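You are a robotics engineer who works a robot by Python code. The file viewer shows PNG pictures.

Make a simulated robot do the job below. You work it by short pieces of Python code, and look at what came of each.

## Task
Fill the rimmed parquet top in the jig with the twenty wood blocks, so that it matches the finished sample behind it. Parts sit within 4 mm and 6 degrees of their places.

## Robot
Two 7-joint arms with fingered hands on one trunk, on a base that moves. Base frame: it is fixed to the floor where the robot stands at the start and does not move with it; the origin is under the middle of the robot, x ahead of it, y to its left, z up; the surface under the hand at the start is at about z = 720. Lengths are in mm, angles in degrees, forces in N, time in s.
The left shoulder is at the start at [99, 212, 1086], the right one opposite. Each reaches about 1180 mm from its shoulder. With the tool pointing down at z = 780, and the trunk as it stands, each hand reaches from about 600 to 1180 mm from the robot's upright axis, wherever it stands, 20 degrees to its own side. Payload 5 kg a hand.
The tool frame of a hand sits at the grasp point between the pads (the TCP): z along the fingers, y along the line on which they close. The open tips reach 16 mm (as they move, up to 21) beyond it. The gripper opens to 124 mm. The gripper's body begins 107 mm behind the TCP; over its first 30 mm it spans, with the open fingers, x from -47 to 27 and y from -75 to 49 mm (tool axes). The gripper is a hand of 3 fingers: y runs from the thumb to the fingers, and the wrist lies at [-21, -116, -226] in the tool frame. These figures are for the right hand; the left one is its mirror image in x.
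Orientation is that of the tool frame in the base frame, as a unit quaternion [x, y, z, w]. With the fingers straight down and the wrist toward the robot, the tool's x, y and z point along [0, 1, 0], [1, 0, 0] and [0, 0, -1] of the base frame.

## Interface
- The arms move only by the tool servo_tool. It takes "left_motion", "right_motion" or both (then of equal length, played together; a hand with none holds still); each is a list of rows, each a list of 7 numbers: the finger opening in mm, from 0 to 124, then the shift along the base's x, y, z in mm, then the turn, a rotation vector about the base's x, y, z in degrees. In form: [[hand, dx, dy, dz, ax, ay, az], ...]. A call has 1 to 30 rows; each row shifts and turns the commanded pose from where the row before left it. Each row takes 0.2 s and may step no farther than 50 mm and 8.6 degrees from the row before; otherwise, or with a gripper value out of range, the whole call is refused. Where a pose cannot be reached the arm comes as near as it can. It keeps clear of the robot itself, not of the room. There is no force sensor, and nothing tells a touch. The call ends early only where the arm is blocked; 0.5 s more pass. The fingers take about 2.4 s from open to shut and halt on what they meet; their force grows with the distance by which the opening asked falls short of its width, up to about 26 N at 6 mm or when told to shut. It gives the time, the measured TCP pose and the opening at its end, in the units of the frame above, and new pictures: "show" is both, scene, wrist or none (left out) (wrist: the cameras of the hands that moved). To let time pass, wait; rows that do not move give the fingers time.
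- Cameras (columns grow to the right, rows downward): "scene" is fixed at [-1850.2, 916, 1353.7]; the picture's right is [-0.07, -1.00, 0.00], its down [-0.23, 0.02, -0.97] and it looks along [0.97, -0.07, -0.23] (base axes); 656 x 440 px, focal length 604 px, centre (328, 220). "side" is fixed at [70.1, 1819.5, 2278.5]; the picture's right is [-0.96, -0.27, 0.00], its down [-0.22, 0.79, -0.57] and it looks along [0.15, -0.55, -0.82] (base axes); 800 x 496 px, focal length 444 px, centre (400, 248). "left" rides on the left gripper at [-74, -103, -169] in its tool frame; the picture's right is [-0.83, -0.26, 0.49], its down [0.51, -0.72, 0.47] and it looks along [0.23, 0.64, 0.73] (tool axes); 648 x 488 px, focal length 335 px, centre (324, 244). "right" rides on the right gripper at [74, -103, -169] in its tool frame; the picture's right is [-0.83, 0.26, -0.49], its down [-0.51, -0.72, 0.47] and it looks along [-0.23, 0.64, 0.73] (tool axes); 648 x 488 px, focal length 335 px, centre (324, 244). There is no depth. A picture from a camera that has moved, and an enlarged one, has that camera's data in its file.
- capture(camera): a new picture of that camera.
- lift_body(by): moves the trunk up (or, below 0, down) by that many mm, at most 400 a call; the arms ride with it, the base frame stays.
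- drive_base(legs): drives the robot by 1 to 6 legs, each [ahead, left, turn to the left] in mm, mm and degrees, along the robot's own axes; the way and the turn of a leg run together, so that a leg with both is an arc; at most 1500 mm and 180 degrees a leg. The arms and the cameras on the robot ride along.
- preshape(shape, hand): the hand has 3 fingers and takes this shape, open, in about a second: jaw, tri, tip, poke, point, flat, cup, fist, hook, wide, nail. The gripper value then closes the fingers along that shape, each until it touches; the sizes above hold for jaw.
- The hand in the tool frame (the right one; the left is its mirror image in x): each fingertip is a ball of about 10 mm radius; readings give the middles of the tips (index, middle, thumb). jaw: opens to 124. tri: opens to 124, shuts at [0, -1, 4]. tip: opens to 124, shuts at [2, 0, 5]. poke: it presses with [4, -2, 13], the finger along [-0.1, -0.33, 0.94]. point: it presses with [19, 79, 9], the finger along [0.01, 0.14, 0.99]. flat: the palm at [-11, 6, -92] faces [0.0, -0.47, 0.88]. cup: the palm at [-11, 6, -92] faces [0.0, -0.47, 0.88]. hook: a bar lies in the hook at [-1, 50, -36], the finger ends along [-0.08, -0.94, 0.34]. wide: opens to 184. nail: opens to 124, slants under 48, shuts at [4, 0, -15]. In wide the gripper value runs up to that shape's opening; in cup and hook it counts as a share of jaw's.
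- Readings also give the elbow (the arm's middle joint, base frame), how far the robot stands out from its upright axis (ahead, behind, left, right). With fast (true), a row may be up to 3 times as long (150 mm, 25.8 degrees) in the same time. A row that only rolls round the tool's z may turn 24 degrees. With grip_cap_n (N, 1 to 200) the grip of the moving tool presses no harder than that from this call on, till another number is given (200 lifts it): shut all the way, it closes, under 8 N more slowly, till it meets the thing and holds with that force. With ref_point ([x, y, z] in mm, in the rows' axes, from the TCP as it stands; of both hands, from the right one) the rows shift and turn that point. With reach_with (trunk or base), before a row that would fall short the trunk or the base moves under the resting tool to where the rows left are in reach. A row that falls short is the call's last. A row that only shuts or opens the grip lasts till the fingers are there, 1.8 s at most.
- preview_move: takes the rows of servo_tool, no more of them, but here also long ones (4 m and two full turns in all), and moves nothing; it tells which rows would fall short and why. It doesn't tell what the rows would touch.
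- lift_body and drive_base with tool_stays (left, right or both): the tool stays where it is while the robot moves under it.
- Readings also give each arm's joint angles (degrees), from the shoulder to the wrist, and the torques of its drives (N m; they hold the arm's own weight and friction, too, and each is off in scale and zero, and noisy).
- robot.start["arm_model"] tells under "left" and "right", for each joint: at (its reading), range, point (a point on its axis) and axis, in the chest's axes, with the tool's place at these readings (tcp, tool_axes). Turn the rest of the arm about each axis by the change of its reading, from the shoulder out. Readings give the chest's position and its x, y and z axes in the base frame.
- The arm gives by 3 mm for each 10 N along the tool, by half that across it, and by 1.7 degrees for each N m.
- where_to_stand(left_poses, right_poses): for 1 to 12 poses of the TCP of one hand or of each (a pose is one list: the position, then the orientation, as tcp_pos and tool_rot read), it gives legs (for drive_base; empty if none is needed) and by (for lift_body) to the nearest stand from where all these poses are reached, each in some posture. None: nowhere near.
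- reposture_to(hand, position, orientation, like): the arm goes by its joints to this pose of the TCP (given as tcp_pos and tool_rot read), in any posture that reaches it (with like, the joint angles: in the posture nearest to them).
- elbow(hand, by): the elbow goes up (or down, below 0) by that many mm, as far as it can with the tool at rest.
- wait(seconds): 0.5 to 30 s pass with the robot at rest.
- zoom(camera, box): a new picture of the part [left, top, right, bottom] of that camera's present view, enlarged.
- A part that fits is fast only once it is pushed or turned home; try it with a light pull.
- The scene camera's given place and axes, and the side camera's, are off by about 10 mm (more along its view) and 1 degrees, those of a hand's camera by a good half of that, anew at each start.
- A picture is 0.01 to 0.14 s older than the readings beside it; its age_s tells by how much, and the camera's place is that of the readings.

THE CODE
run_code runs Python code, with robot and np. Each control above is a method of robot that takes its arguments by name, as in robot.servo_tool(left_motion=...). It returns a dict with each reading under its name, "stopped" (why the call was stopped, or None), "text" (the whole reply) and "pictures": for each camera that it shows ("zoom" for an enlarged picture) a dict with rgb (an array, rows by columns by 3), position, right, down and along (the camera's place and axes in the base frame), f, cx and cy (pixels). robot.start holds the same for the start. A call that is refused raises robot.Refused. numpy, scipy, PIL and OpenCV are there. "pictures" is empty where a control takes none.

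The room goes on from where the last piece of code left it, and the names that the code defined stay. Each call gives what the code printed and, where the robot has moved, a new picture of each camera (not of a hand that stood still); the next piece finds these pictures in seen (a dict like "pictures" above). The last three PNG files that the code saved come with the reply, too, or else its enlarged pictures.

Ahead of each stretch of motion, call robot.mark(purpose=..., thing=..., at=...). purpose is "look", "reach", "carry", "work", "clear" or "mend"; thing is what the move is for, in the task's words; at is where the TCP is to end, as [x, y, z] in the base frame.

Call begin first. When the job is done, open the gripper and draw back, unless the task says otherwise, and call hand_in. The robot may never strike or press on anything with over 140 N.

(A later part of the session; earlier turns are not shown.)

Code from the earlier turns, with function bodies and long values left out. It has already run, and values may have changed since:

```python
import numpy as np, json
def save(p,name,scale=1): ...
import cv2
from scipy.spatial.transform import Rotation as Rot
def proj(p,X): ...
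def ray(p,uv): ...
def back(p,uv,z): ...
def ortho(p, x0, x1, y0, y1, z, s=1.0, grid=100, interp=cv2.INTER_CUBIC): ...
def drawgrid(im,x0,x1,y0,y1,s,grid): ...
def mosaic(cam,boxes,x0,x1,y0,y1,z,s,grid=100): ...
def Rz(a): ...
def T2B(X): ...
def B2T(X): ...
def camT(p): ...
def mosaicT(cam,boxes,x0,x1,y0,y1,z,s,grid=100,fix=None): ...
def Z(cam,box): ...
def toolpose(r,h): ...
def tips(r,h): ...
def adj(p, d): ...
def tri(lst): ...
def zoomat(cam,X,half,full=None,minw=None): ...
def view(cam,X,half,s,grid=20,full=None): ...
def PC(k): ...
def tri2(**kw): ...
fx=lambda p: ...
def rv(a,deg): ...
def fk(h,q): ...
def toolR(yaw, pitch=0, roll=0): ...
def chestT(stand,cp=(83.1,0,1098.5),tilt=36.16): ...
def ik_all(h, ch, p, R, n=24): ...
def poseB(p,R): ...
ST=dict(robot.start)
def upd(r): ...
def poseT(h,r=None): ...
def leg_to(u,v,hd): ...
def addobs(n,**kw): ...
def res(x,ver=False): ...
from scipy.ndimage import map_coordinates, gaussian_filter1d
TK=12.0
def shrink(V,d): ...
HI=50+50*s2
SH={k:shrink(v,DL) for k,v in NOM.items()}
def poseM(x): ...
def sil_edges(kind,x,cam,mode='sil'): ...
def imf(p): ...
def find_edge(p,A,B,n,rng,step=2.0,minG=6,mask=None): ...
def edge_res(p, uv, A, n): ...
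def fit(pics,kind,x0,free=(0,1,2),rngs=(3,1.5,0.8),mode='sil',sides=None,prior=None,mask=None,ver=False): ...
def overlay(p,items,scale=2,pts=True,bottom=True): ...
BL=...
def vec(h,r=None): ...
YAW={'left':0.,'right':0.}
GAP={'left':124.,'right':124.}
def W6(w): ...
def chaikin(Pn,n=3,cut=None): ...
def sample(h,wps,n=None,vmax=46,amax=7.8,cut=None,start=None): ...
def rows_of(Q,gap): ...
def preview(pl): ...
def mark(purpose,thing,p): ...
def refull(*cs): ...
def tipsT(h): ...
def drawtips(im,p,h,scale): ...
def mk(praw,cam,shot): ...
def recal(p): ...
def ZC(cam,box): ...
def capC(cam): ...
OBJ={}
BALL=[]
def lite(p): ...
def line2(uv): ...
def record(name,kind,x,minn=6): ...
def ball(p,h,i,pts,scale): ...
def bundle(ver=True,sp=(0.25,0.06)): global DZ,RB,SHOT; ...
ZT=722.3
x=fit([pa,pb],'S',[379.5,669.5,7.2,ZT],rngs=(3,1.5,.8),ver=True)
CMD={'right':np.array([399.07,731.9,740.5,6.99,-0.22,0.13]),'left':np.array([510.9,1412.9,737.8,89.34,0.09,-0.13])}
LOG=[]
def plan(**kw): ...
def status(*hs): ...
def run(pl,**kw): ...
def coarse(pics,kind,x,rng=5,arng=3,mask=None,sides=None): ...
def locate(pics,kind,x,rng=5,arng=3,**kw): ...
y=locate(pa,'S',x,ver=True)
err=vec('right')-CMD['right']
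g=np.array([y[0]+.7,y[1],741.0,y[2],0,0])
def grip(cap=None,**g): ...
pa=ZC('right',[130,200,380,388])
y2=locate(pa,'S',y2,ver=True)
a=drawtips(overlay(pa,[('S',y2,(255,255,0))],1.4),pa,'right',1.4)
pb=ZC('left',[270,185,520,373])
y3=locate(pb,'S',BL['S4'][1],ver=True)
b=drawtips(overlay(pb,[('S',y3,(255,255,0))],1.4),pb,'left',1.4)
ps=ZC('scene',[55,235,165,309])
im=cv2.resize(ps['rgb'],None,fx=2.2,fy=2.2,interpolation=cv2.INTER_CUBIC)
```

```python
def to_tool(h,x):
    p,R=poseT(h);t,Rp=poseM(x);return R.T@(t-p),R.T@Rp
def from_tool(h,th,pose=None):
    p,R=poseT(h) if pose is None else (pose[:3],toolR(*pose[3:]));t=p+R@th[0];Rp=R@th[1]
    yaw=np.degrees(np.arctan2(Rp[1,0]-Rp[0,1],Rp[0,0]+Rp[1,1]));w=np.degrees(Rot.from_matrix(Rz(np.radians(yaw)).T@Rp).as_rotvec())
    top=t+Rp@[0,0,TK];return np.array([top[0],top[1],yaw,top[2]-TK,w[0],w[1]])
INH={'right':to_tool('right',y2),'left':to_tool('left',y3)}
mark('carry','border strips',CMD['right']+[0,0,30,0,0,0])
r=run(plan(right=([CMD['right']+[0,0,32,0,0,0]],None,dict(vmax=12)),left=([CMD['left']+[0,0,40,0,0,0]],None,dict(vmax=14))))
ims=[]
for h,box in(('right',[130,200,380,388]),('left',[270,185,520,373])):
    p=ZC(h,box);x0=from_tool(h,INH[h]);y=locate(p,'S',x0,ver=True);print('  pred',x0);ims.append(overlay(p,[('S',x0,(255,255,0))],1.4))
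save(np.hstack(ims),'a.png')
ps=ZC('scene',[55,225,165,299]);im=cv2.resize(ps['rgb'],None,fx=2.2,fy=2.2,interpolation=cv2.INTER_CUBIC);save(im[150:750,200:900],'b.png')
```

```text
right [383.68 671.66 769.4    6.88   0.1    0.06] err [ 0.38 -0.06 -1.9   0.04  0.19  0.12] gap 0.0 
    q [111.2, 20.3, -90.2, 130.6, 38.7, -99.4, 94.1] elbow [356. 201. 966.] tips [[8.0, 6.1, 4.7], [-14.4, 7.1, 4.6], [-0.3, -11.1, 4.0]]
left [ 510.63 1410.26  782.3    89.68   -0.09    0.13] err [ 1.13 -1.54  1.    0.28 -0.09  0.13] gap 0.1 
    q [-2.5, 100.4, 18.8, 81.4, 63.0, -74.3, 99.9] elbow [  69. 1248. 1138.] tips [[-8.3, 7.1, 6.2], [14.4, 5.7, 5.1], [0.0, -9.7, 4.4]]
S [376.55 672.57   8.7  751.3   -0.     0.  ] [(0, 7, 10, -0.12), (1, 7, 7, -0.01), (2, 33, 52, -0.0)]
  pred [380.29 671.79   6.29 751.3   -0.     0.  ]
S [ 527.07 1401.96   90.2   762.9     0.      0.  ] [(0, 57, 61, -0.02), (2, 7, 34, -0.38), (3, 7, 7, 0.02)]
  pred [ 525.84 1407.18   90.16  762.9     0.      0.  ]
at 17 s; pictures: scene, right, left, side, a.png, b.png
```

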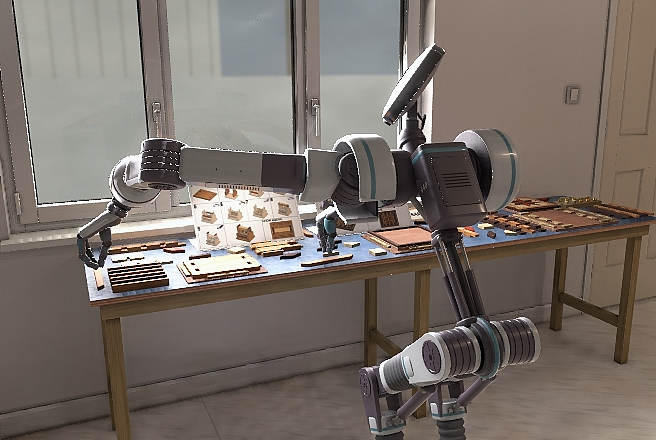

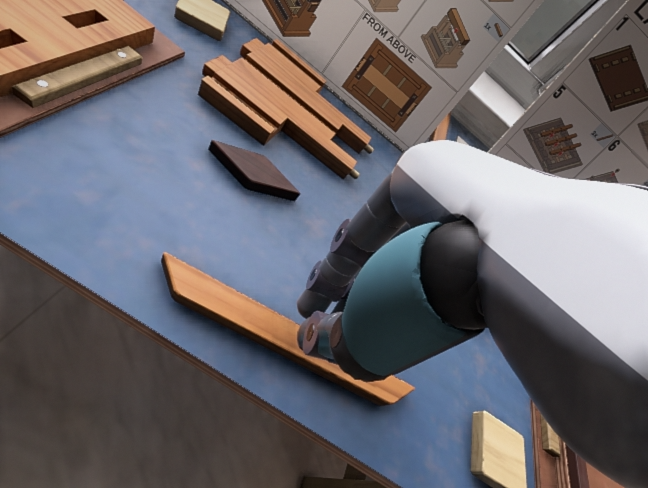

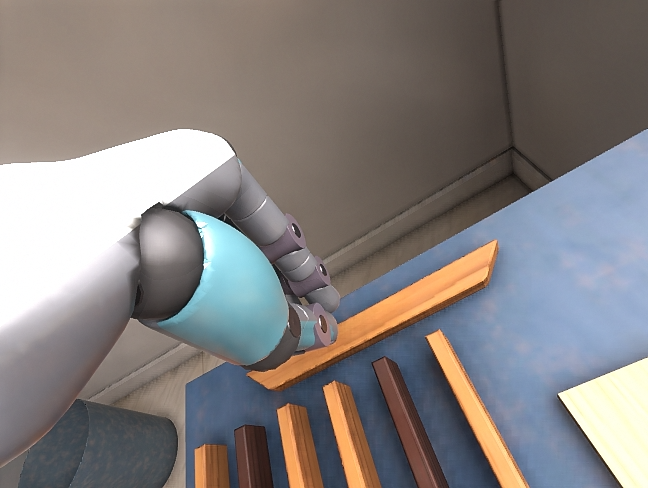

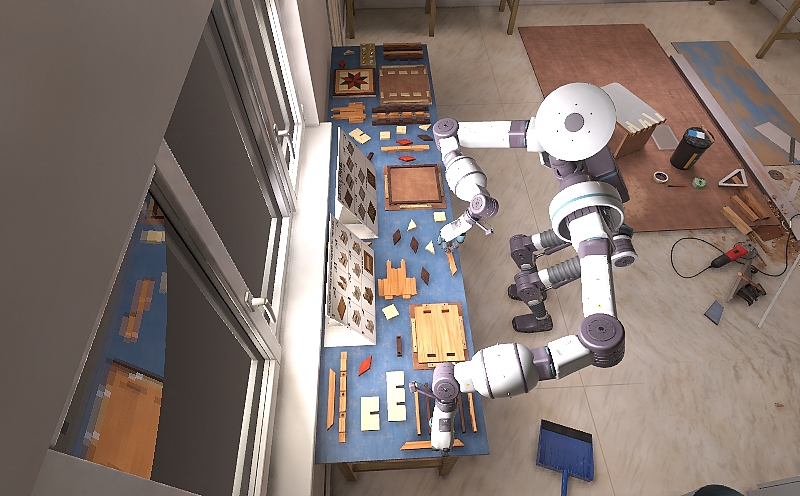

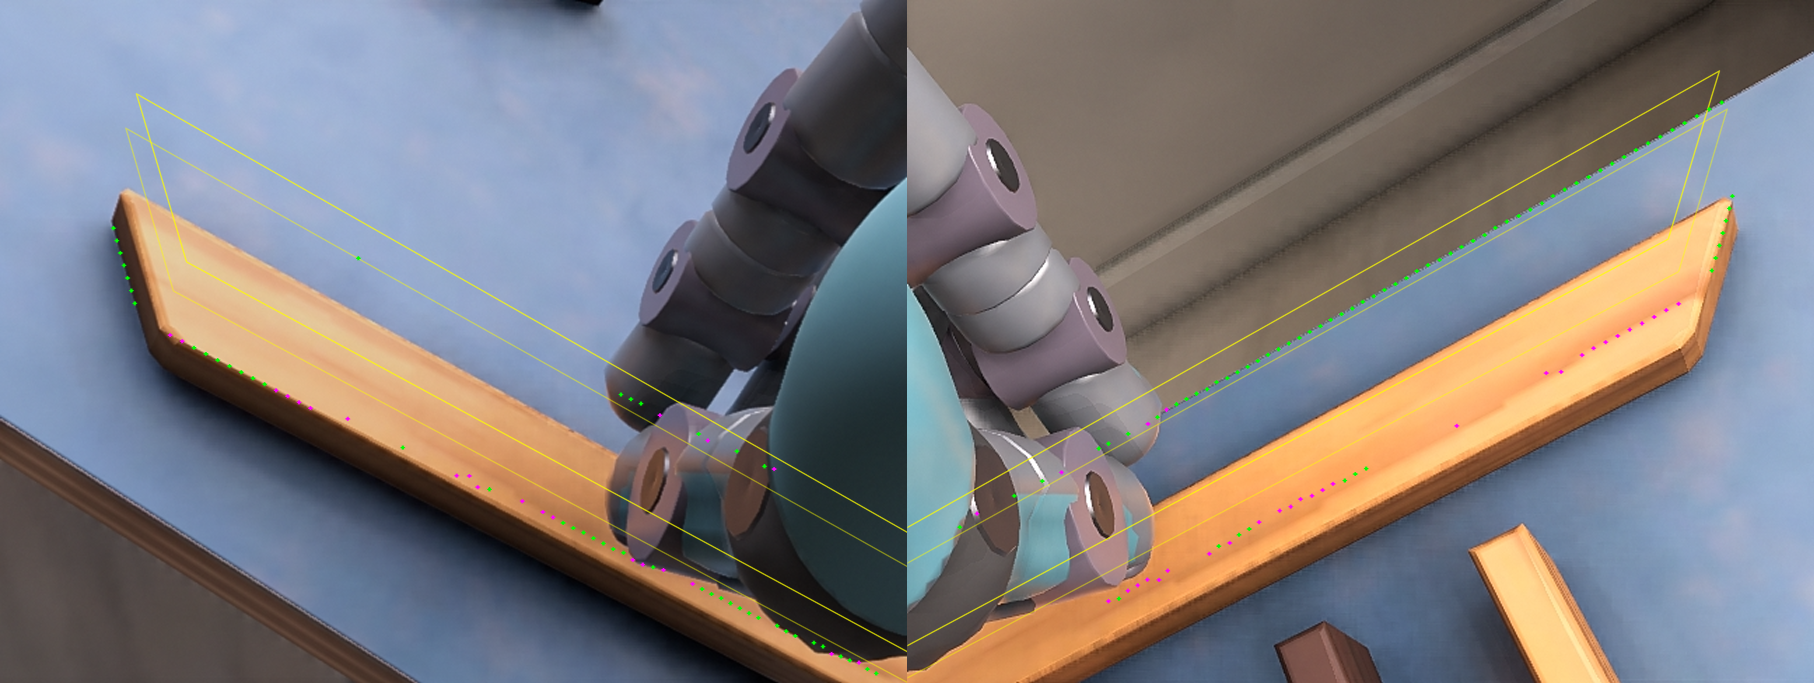

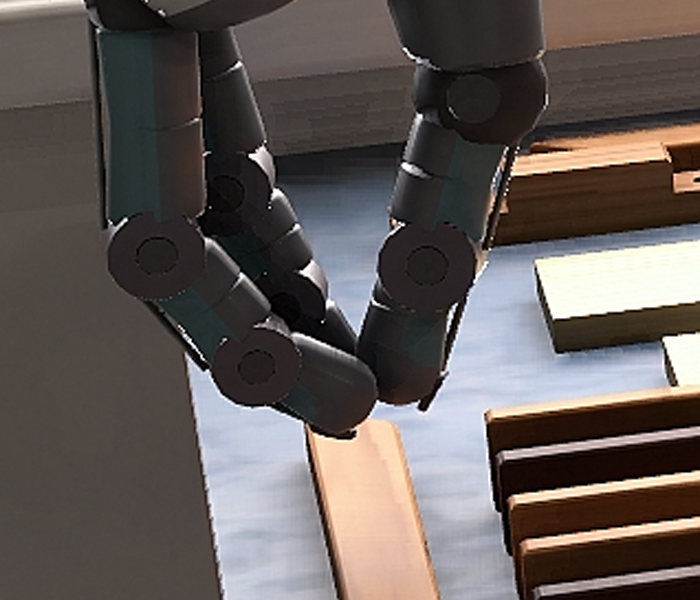

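```python
BALL0=BALL;BALL=[]
ZT=720.3;ZF=ZT+18
for n in OBJ: OBJ[n][1][3]=ZT
DZ=0
bundle(sp=(0.8,0.08))
for n in ('rimBR','rimBL','rimFL','sBL','sBR','sLB'): print(n,bundle.PT[n])
print(bundle.OB)
```

```text
left [ 0.78  1.92  0.61 -0.35  0.31 -0.41] [1.3  1.11 1.37 0.09 0.1  0.08]
right [ 3.38  0.33  0.    0.21  0.21 -0.09] [1.27 1.29 1.37 0.09 0.1  0.07]
scene [-4.37 -0.2  -4.1  -0.33  0.38  0.6 ] [3.6  4.5  2.8  0.11 0.09 0.09]
side [ 8.15 -0.61 -4.96  0.01  0.06 -0.22] [3.53 2.41 1.99 0.06 0.11 0.07]
dz -0.18 1.6 rb 9.6 rms 0.51
[]
('left', 0.0) [-0.17  0.4  -0.27 -0.05 -0.01 -0.01]
('left', 5.1) [ 0.23 -0.37  0.3   0.04  0.02  0.01]
('left', 8.6) [-0.03  0.05 -0.01 -0.01 -0.   -0.01]
('right', 0.0) [-0.28 -0.12  0.09  0.03 -0.04 -0.04]
('right', 5.1) [ 0.2   0.91  0.26 -0.04  0.02  0.01]
('right', 8.6) [ 0.22 -0.77 -0.35  0.02  0.02  0.02]
rimBR [621.1  153.23 746.22]
rimBL [621.   393.14 745.22]
rimFL [381.44 392.84 745.37]
sBL [629.36 324.16 733.72]
sBR [629.62 221.91 733.55]
sLB [551.86 401.77 734.05]
{'S1': array([396.45, 730.25,   6.68]), 'S3': array([ 854.07, 1244.28,   -0.5 ]), 'S4': array([ 522.89, 1410.92,   89.58]), 'Q1': array([637.13, 926.82,  24.64]), 'Q2': array([397.34, 466.25,   1.96]), 'D1': array([595.46, 566.14,  73.82]), 'D2': array([522.12, 611.58, -86.04]), 'D3': array([489.44, 768.7 , -80.91]), 'Rr1': array([ 739.3 , 1137.32,   55.66]), 'T1': array([520.96, 511.83, -20.41]), 'T2': array([460.36, 632.34, 185.32])}
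at 17 s; pictures: none, as the robot has not moved
```

```python
ZT=720.15;ZF=ZT+18;JIG=np.array([501.2,273.1,0.0])
for n in OBJ: OBJ[n][1][3]=ZT
for n,v in bundle.OB.items():
    if n!='S1': BL[n]=(BL[n][0],np.r_[v,ZT,0,0])
pa=ZC('right',[140,235,420,446]);xr=locate(pa,'S',[380,671,6.3,ZT],ver=True)
pb=ZC('left',[235,215,515,426]);xl=locate(pb,'S',[523,1409,90,ZT],ver=True)
save(np.hstack([overlay(pa,[('S',xr,(255,255,0))],1.3),overlay(pb,[('S',xl,(255,255,0))],1.3)]),'a.png')
print(xr[:2]-vec('right')[:2]+CMD['right'][:2], xl[:2]-vec('left')[:2]+CMD['left'][:2])
```

```text
S [379.08 669.68   6.48 720.15   0.     0.  ] [(0, 58, 69, 0.11), (1, 11, 11, -0.0), (2, 81, 81, 0.09), (3, 5, 11, -0.45)]
S [ 524.5  1407.26   90.28  720.15    0.      0.  ] [(0, 68, 72, 0.02), (1, 0, 8, 0.55), (2, 81, 81, 0.02), (3, 11, 11, 0.02)]
[378.69 669.75] [ 523.37 1408.8 ]
at 17 s; pictures: a.png
```

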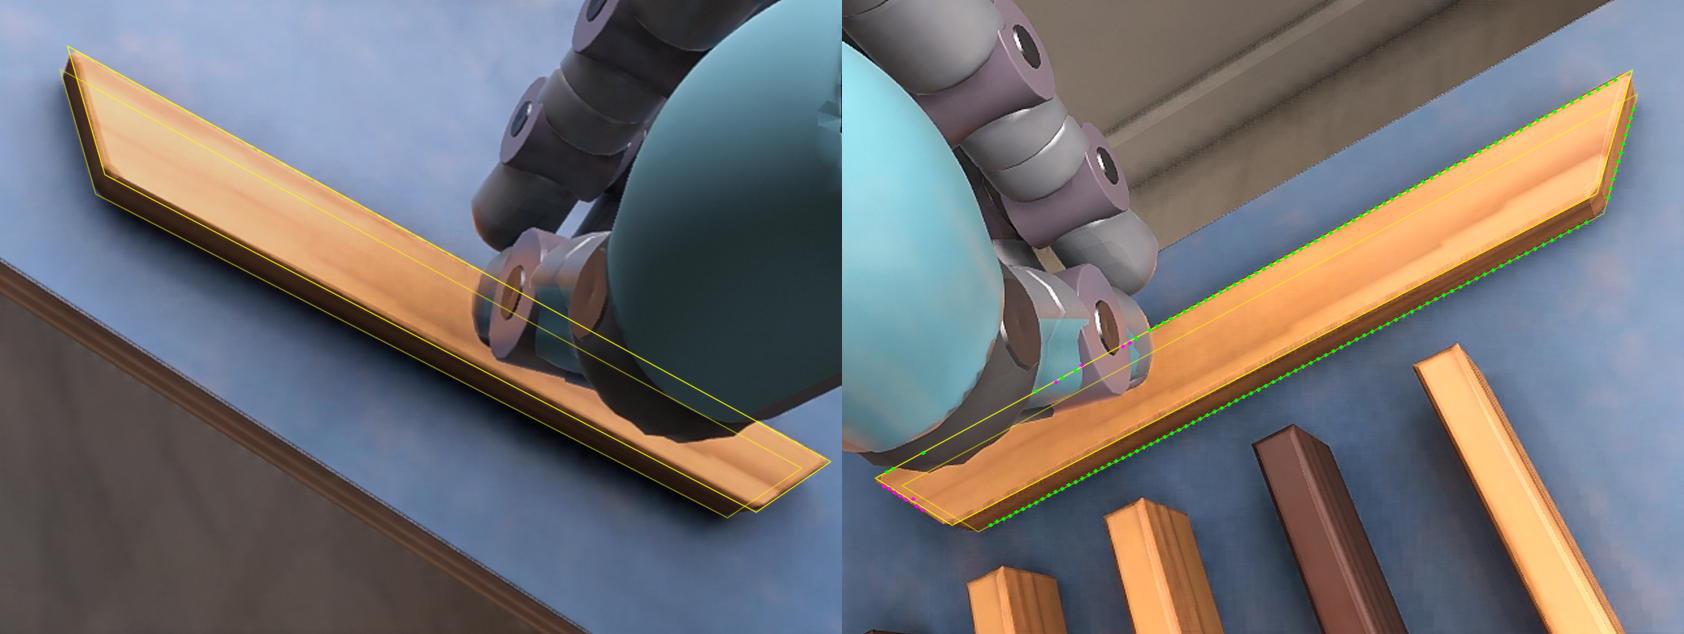

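```python
gR=[379.6,670,736.4,6.6,0,0];gL=[508.3,1409.3,736.4,90.0,0,0]
mark('mend','border strips',gR)
r=run(plan(right=([gR[:2]+[768,6.6],gR],32,dict(vmax=8)),left=([gL[:2]+[775,90],gL],29,dict(vmax=9))))
print(ST['left_joint torques'],ST['right_joint torques'])
ps=ZC('scene',[55,235,165,309]);a=cv2.resize(ps['rgb'],None,fx=2.2,fy=2.2,interpolation=cv2.INTER_CUBIC)[200:750,200:900]
pa=ZC('right',[130,200,380,388]);y2=locate(pa,'S',xr,ver=True)
pb=ZC('left',[270,185,520,373]);y3=locate(pb,'S',xl,ver=True)
if np.linalg.norm(y2[:2]-xr[:2])<4 and np.linalg.norm(y3[:2]-xl[:2])<4 and abs(vec('right')[2]-736.4)<4 and abs(vec('left')[2]-736.4)<4:
    r=grip(cap=8,left=0,right=0)
    print(ST['left_joint torques'],ST['right_joint torques'])
ps=ZC('scene',[55,235,165,309]);b=cv2.resize(ps['rgb'],None,fx=2.2,fy=2.2,interpolation=cv2.INTER_CUBIC)[200:750,200:900]
save(np.hstack([a,b]),'b.png')
```

```text
right [378.32 668.31 737.7    6.88   0.1    0.06] err [-1.28 -1.69  1.3   0.28  0.1   0.06] gap 30.7 
    q [108.9, 20.7, -93.2, 130.0, 34.7, -97.8, 94.7] elbow [350. 197. 947.] tips [[7.5, 26.5, 5.3], [-16.2, 25.6, 5.0], [-0.1, -26.5, 2.8]]
left [ 507.66 1407.15  735.6    90.15    0.04    0.23] err [-0.64 -2.15 -0.8   0.15  0.04  0.23] gap 28.9 
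    q [-9.0, 102.3, 18.4, 80.7, 64.2, -69.3, 104.3] elbow [  87. 1243. 1142.] tips [[-7.9, 24.1, 5.7], [14.7, 24.7, 4.7], [-0.1, -25.2, 2.9]]
[22.14, 29.72, 16.15, -4.11, -0.97, -0.04, 0.14] [38.21, -4.13, 15.01, 2.03, -1.05, 0.38, 0.66]
S [379.34 667.47   6.44 720.15   0.     0.  ] [(0, 59, 59, 0.04), (1, 11, 11, 0.0), (2, 45, 46, 0.05)]
S [ 524.49 1408.89   90.26  720.15    0.      0.  ] [(0, 70, 70, 0.1), (2, 55, 58, 0.12), (3, 11, 11, -0.0)]
left [ 507.48 1407.21  735.7    90.15   -0.09    0.13] err [-0.82 -2.09 -0.7   0.15 -0.09  0.13] gap 18.8 
    q [-9.0, 102.3, 18.4, 80.7, 64.2, -69.3, 104.3] elbow [  85. 1244. 1140.] tips [[-7.9, 17.8, 5.3], [16.0, 18.3, 4.6], [-0.7, -20.7, 2.8]]
right [377.97 668.22 737.5    6.88  -0.06   0.1 ] err [-1.63 -1.78  1.1   0.28 -0.06  0.1 ] gap 17.9 
    q [108.9, 20.7, -93.2, 130.0, 34.7, -97.8, 94.7] elbow [350. 197. 947.] tips [[7.6, 16.0, 4.3], [-16.0, 17.3, 5.3], [-0.1, -21.8, 3.9]]
[23.12, 29.44, 16.13, -3.9, -1.04, -0.12, 0.14] [38.05, -4.98, 16.39, 0.59, -1.31, 0.3, 0.88]
at 20 s; pictures: scene, right, left, side, b.png
```

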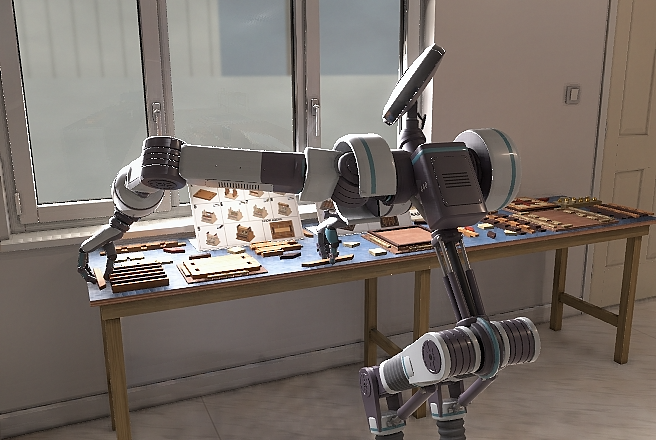

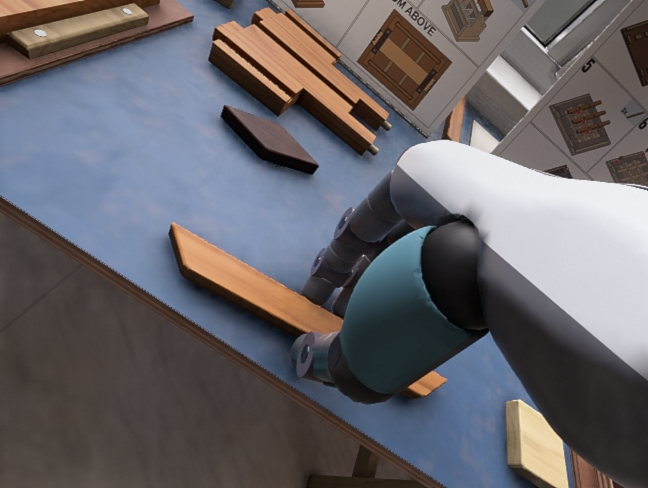

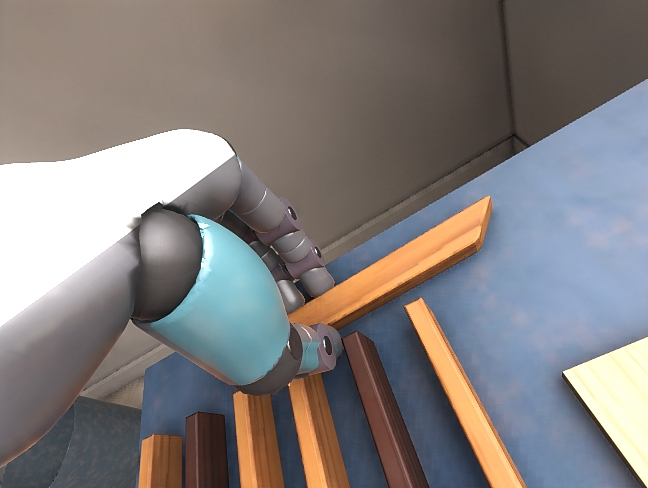

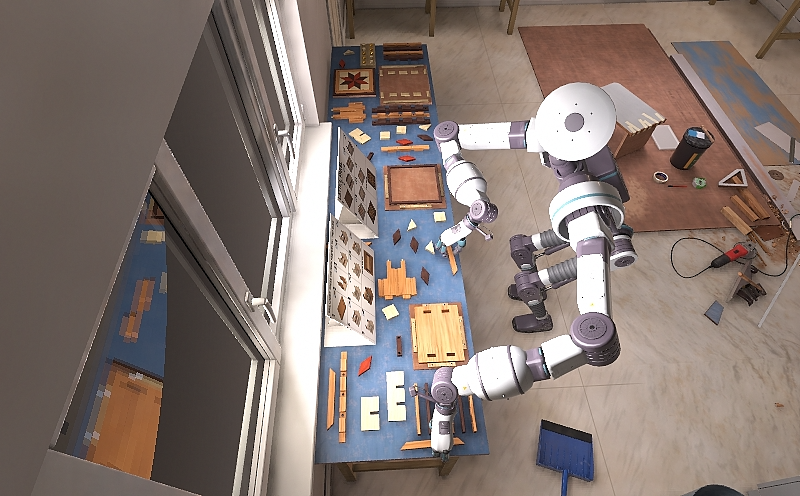

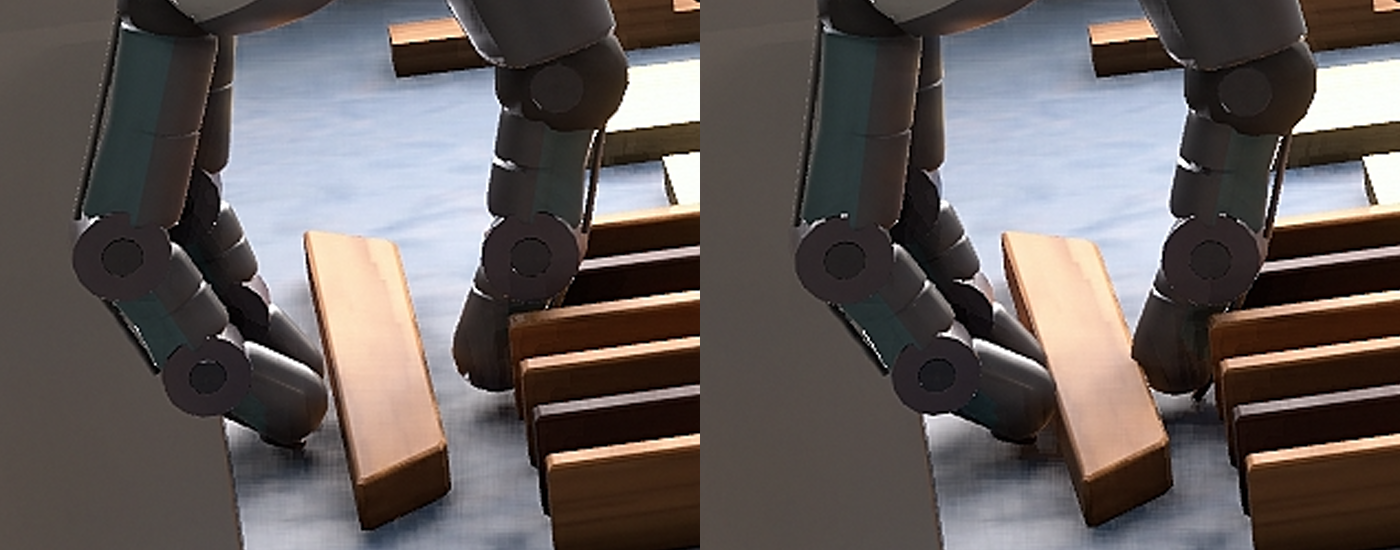

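```python
pa=ZC('right',[130,200,380,388]);y2=locate(pa,'S',y2,ver=True)
pb=ZC('left',[270,185,520,373]);y3=locate(pb,'S',y3,ver=True)
INH={'right':to_tool('right',y2),'left':to_tool('left',y3)}
mark('carry','border strips',CMD['right']+[0,0,30,0,0,0])
r=run(plan(right=([CMD['right']+[0,0,32,0,0,0]],None,dict(vmax=9)),left=([CMD['left']+[0,0,40,0,0,0]],None,dict(vmax=11))))
ims=[]
for h,box in(('right',[130,200,380,388]),('left',[270,185,520,373])):
    p=ZC(h,box);x0=from_tool(h,INH[h]);y=locate(p,'S',x0,ver=True);print('  pred',x0);ims.append(overlay(p,[('S',x0,(255,255,0))],1.4))
save(np.hstack(ims),'a.png')
ps=ZC('scene',[55,225,165,299]);im=cv2.resize(ps['rgb'],None,fx=2.2,fy=2.2,interpolation=cv2.INTER_CUBIC);save(im[150:750,200:900],'b.png')
```

```text
S [375.19 667.01   6.13 720.15   0.     0.  ] [(0, 56, 58, 0.04), (1, 11, 11, 0.0), (2, 43, 45, 0.03)]
S [ 524.51 1406.52   92.04  720.15    0.      0.  ] [(0, 68, 69, 0.09), (2, 54, 56, 0.12), (3, 11, 11, -0.0)]
right [377.84 668.16 769.1    6.88   0.1    0.06] err [-1.76 -1.84  0.7   0.28  0.1   0.06] gap 17.9 
    q [110.6, 20.5, -90.4, 131.2, 38.0, -99.6, 94.3] elbow [353. 201. 963.] tips [[7.6, 16.0, 4.3], [-16.0, 17.3, 5.3], [-0.1, -21.1, 3.0]]
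left [ 508.85 1409.38  776.3    90.15    0.04    0.23] err [ 0.55  0.08 -0.1   0.15  0.04  0.23] gap 17.8 
    q [-3.2, 100.7, 18.5, 81.5, 63.2, -73.9, 101.0] elbow [  71. 1249. 1144.] tips [[-8.8, 16.9, 4.3], [16.0, 16.9, 4.5], [-0.7, -20.7, 2.8]]
S [374.74 667.91   7.38 751.74  -0.03  -0.16] [(0, 52, 57, -0.01), (1, 11, 11, -0.0), (2, 45, 49, -0.02)]
  pred [375.08 666.94   6.13 751.74  -0.03  -0.16]
S [ 525.04 1407.42   93.55  760.72    0.09   -0.13] [(0, 64, 67, 0.01), (2, 48, 62, 0.01), (3, 11, 11, 0.01)]
  pred [ 525.88 1408.7    92.04  760.72    0.09   -0.13]
at 22 s; pictures: scene, right, left, side, a.png, b.png
```

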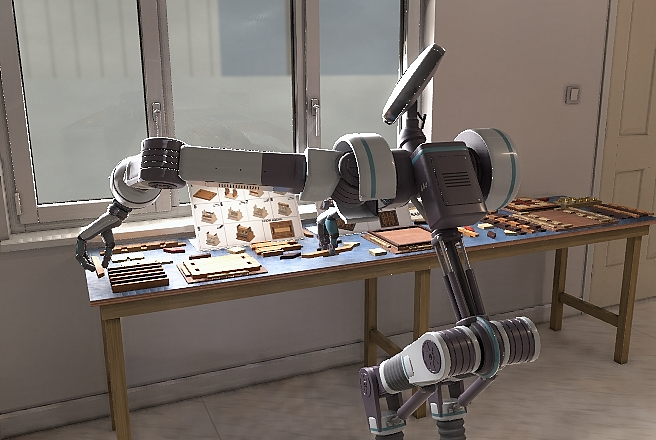

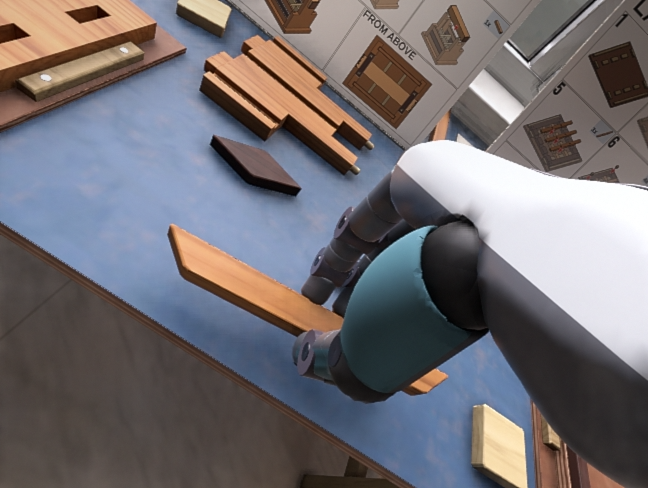

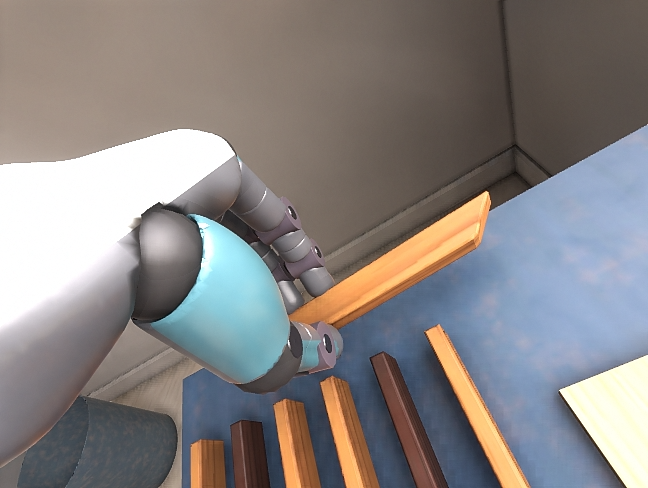

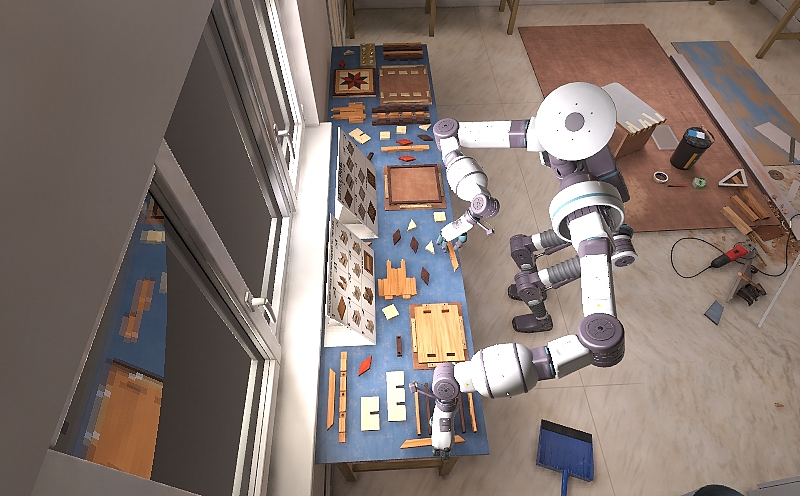

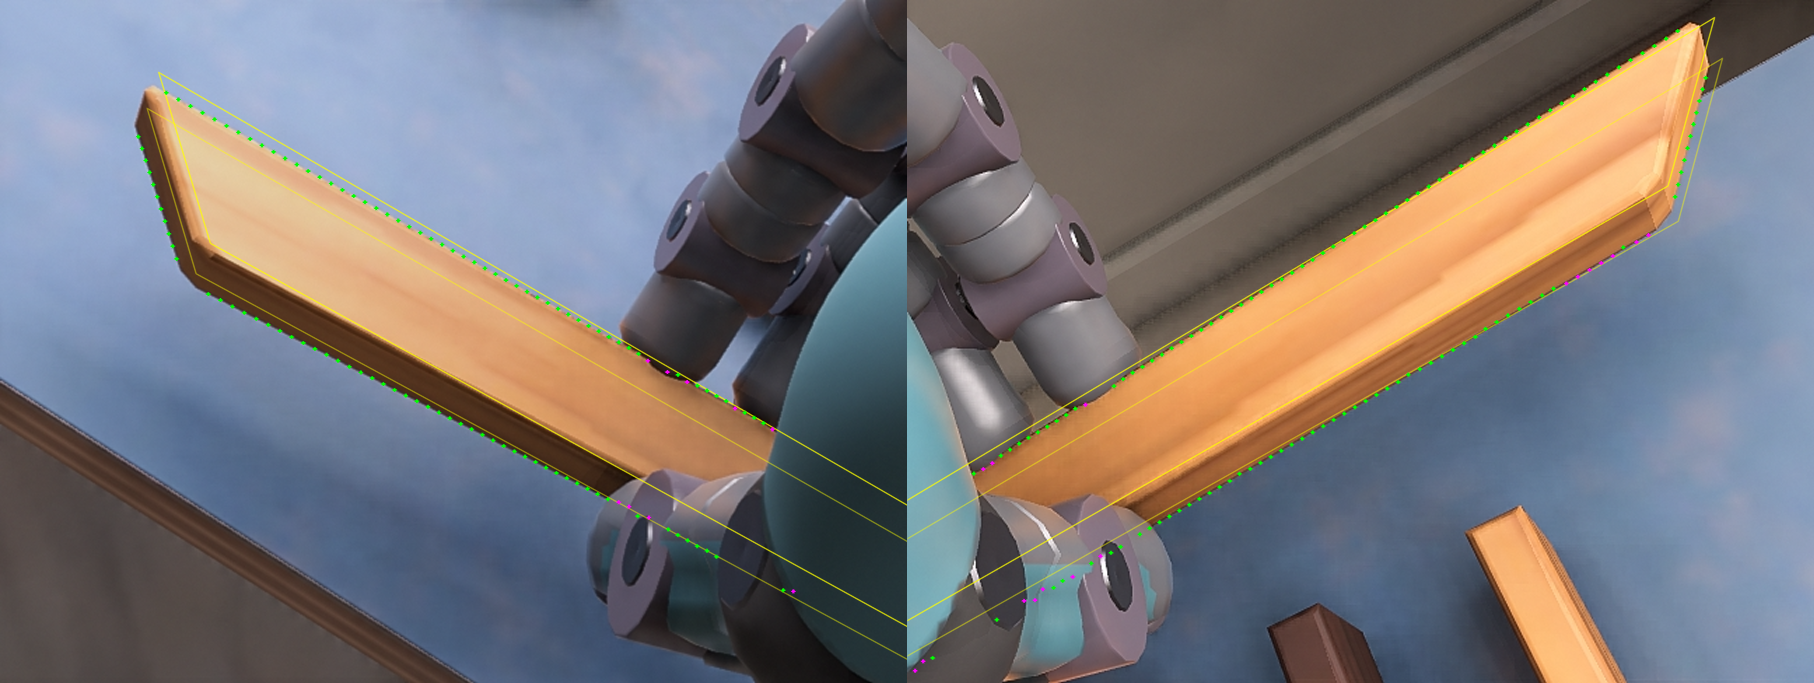

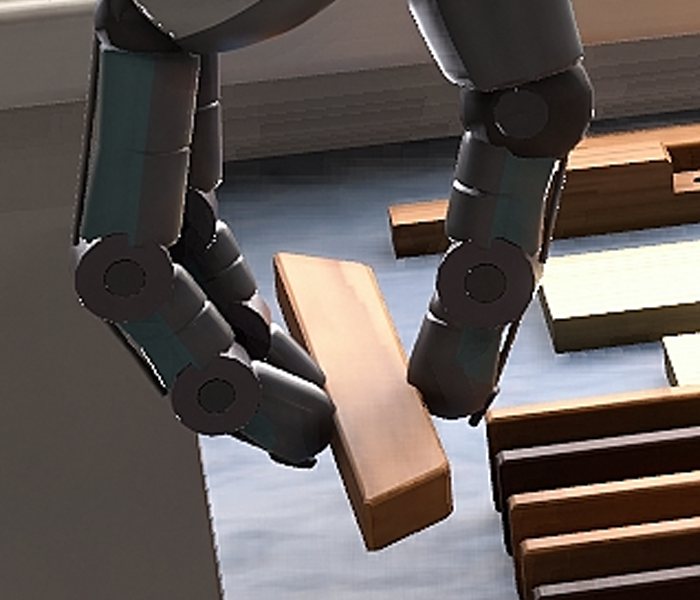

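```python
pa=ZC('right',[130,200,380,388]);pa2=ZC('right',[370,340,478,421])
x0=from_tool('right',INH['right']);y=locate(pa,'S',x0);y=fit([pa,pa2],'S',y,free=(0,1,2,3,4),rngs=(2,1,.6),ver=True,prior=[5,5,5,1,3,3])
INH['right']=to_tool('right',y)
def R2vec(p,R,yaw0):
    yv=R[:,1];yaw=np.degrees(np.arctan2(yv[1],yv[0]));pit=np.degrees(np.arcsin(yv[2]));M=toolR(yaw,pit).T@R
    return np.r_[p,yaw0+((yaw-yaw0+180)%360-180),pit,np.degrees(np.arctan2(M[0,2],M[0,0]))]
def pivot_pose(kind,x,psi,th,dz=0,back_=0,side=0):
    # piece pose: final flat pose x, raised on its far side (direction psi) by th about its nearest bottom edge
    t,R=poseM([x[0],x[1],x[2],ZF]);d=np.array([np.cos(np.radians(psi)),np.sin(np.radians(psi)),0]);l=np.array([-d[1],d[0],0])
    V=np.c_[SH[kind],np.zeros(len(SH[kind]))]@R.T+t;c=V[np.argmin(V@d)];Q=rv(l,-th)
    return c+Q@(t-c)+[0,0,dz]-d*back_+l*side,Q@R
def tcp_for(h,tR,yaw0):
    R=tR[1]@INH[h][1].T;return R2vec(tR[0]-R@INH[h][0],R,yaw0)
def J(u,v,a): 
    w=Rz(np.radians(JIG[2]))@[u,v,0];return np.array([JIG[0]+w[0],JIG[1]+w[1],a+JIG[2]])
tgt=J(0,HI+11,90)
hv=tcp_for('right',pivot_pose('S',tgt,90,11,dz=13,back_=4),90);print(hv)
pl=plan(right=([[385,660,805,12],[hv[0],hv[1]+5,810,hv[3],hv[4],hv[5]],hv],None,dict(vmax=38,amax=7)))
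mark('carry','border strip',hv)
r=run(pl)
```

```text
S [374.88 667.98   7.38 751.51  -0.07  -0.16] [(0, 53, 58, 0.01), (1, 11, 11, -0.01), (2, 44, 47, 0.0), (0, 6, 8, 0.1), (2, 5, 6, 0.03), (3, 11, 11, -0.01)]
[501.41 364.82 771.01  89.49  10.94   0.22]
right [500.87 364.94 770.4   89.24  11.13   0.55] err [-0.54  0.12 -0.61 -0.25  0.19  0.33] gap 17.9 
    q [110.6, 59.2, -83.6, 102.5, 123.3, -57.8, -64.4] elbow [ 158.  -45. 1014.] tips [[7.6, 16.0, 4.3], [-15.7, 17.1, 3.7], [-0.1, -21.1, 3.0]]
at 25 s; pictures: scene, right, side, 164_zoom.png, 165_zoom.png
```

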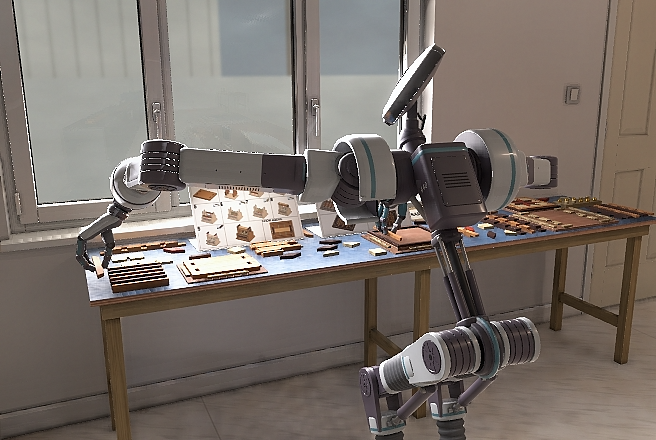

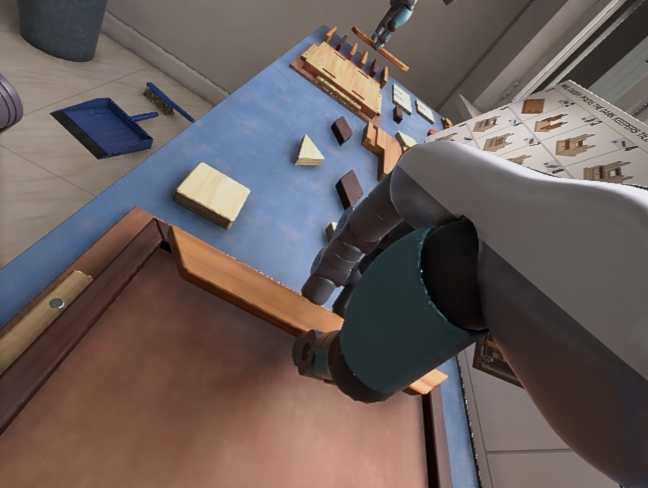

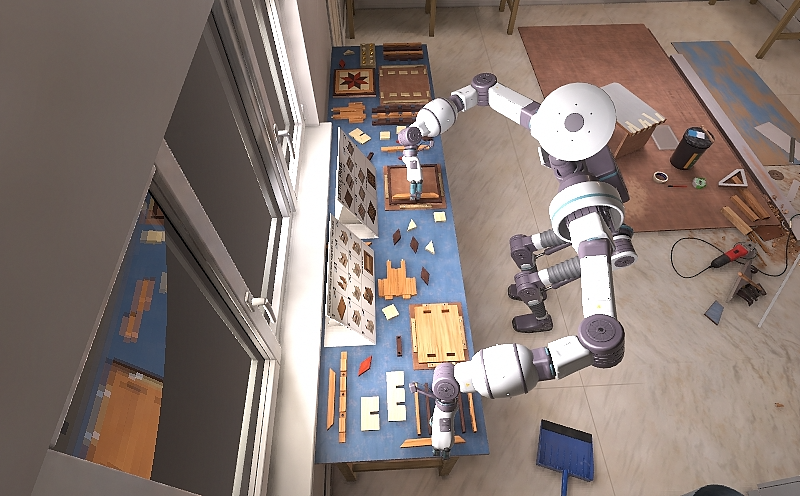

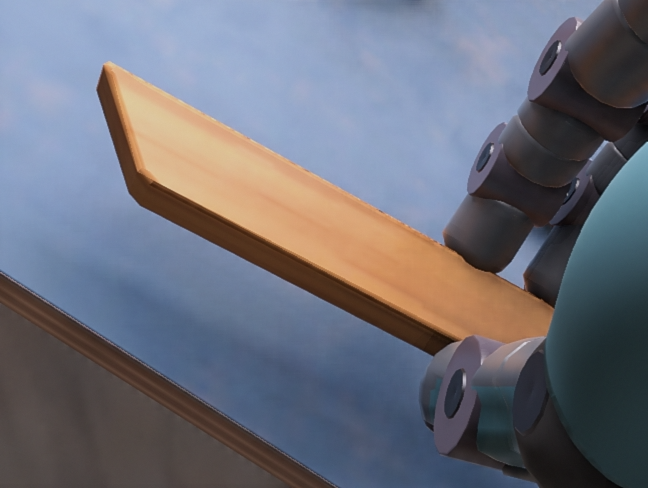

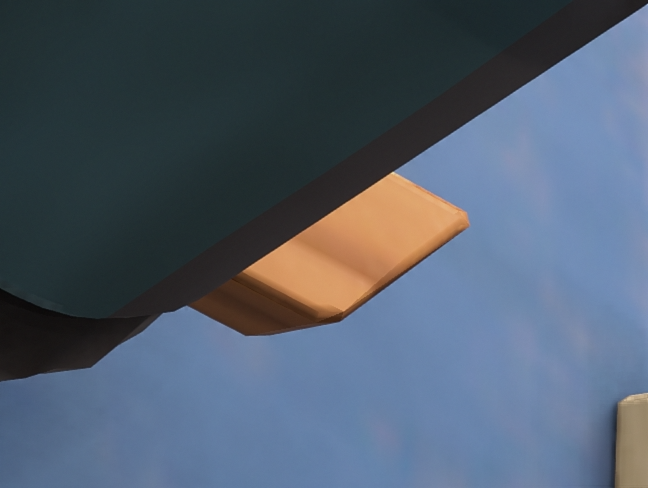

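```python
RIM=dict(ai=107.75,ao=119.75,h=8.0,ch=0.8)
def rim_edges(cam,jig=None,rim=None,zf=None):
    jig=JIG if jig is None else jig;rim=rim or RIM;zf=ZF if zf is None else zf
    E=[];c=cam['position'];ai,ao,h,ch=rim['ai'],rim['ao'],rim['h'],rim['ch']
    for k in range(4):
        R=Rz(np.radians(jig[2]+90*k));n=R[:,0];e=R[:,1];o=np.array([jig[0],jig[1],zf]);d=n@(c-o);dz=c[2]-zf-h
        def add(a,z,L,tag): E.append((o+n*a-e*L+[0,0,z],o+n*a+e*L+[0,0,z],n,(k,tag)))
        if d<ai: add(ai,0,ai-4,'ib')
        elif d-ai<dz: add(ai,h-ch,ai-4,'it')
        else: add(ai+ch,h,ai-4,'it2')
        if d<ao:
            if ao-d<dz: add(ao,h-ch,ao-4,'ot')
            else: add(ao-ch,h,ao-4,'ot2')
    return E
def draw_rim(im,p,scale,col=(0,255,255)):
    ov=im.copy()
    for A,B,n,t in rim_edges(p):
        X=A+np.linspace(0,1,12)[:,None]*(B-A);X=X[(X-p['position'])@p['along']>20]
        if len(X)>1: cv2.polylines(ov,[((proj(p,X)*scale-.5)*16).astype(np.int32)],False,col,1,cv2.LINE_AA,4)
    return cv2.addWeighted(ov,.6,im,.4,0)
pa=ZC('right',[0,195,260,391]);pb=ZC('right',[330,355,506,488]);pc=ZC('right',[130,200,380,388]);pd=ZC('side',[348,146,481,229])
x0=from_tool('right',INH['right']);print(x0)
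it=[('S',x0,(255,255,0))]
save(np.hstack([draw_rim(overlay(p,it,1.4,pts=False),p,1.4) for p in (pa,pb)]),'a.png')
save(draw_rim(overlay(pd,it,3,pts=False),pd,3)[300:1200,500:1900],'b.png')
pe=ZC('scene',[345,195,455,269]);save(draw_rim(overlay(pe,it,2.2,pts=False),pe,2.2),'c.png')
```

```text
[500.62 363.11  89.78 752.35   0.32 -11.19]
at 25 s; pictures: a.png, b.png, c.png
```

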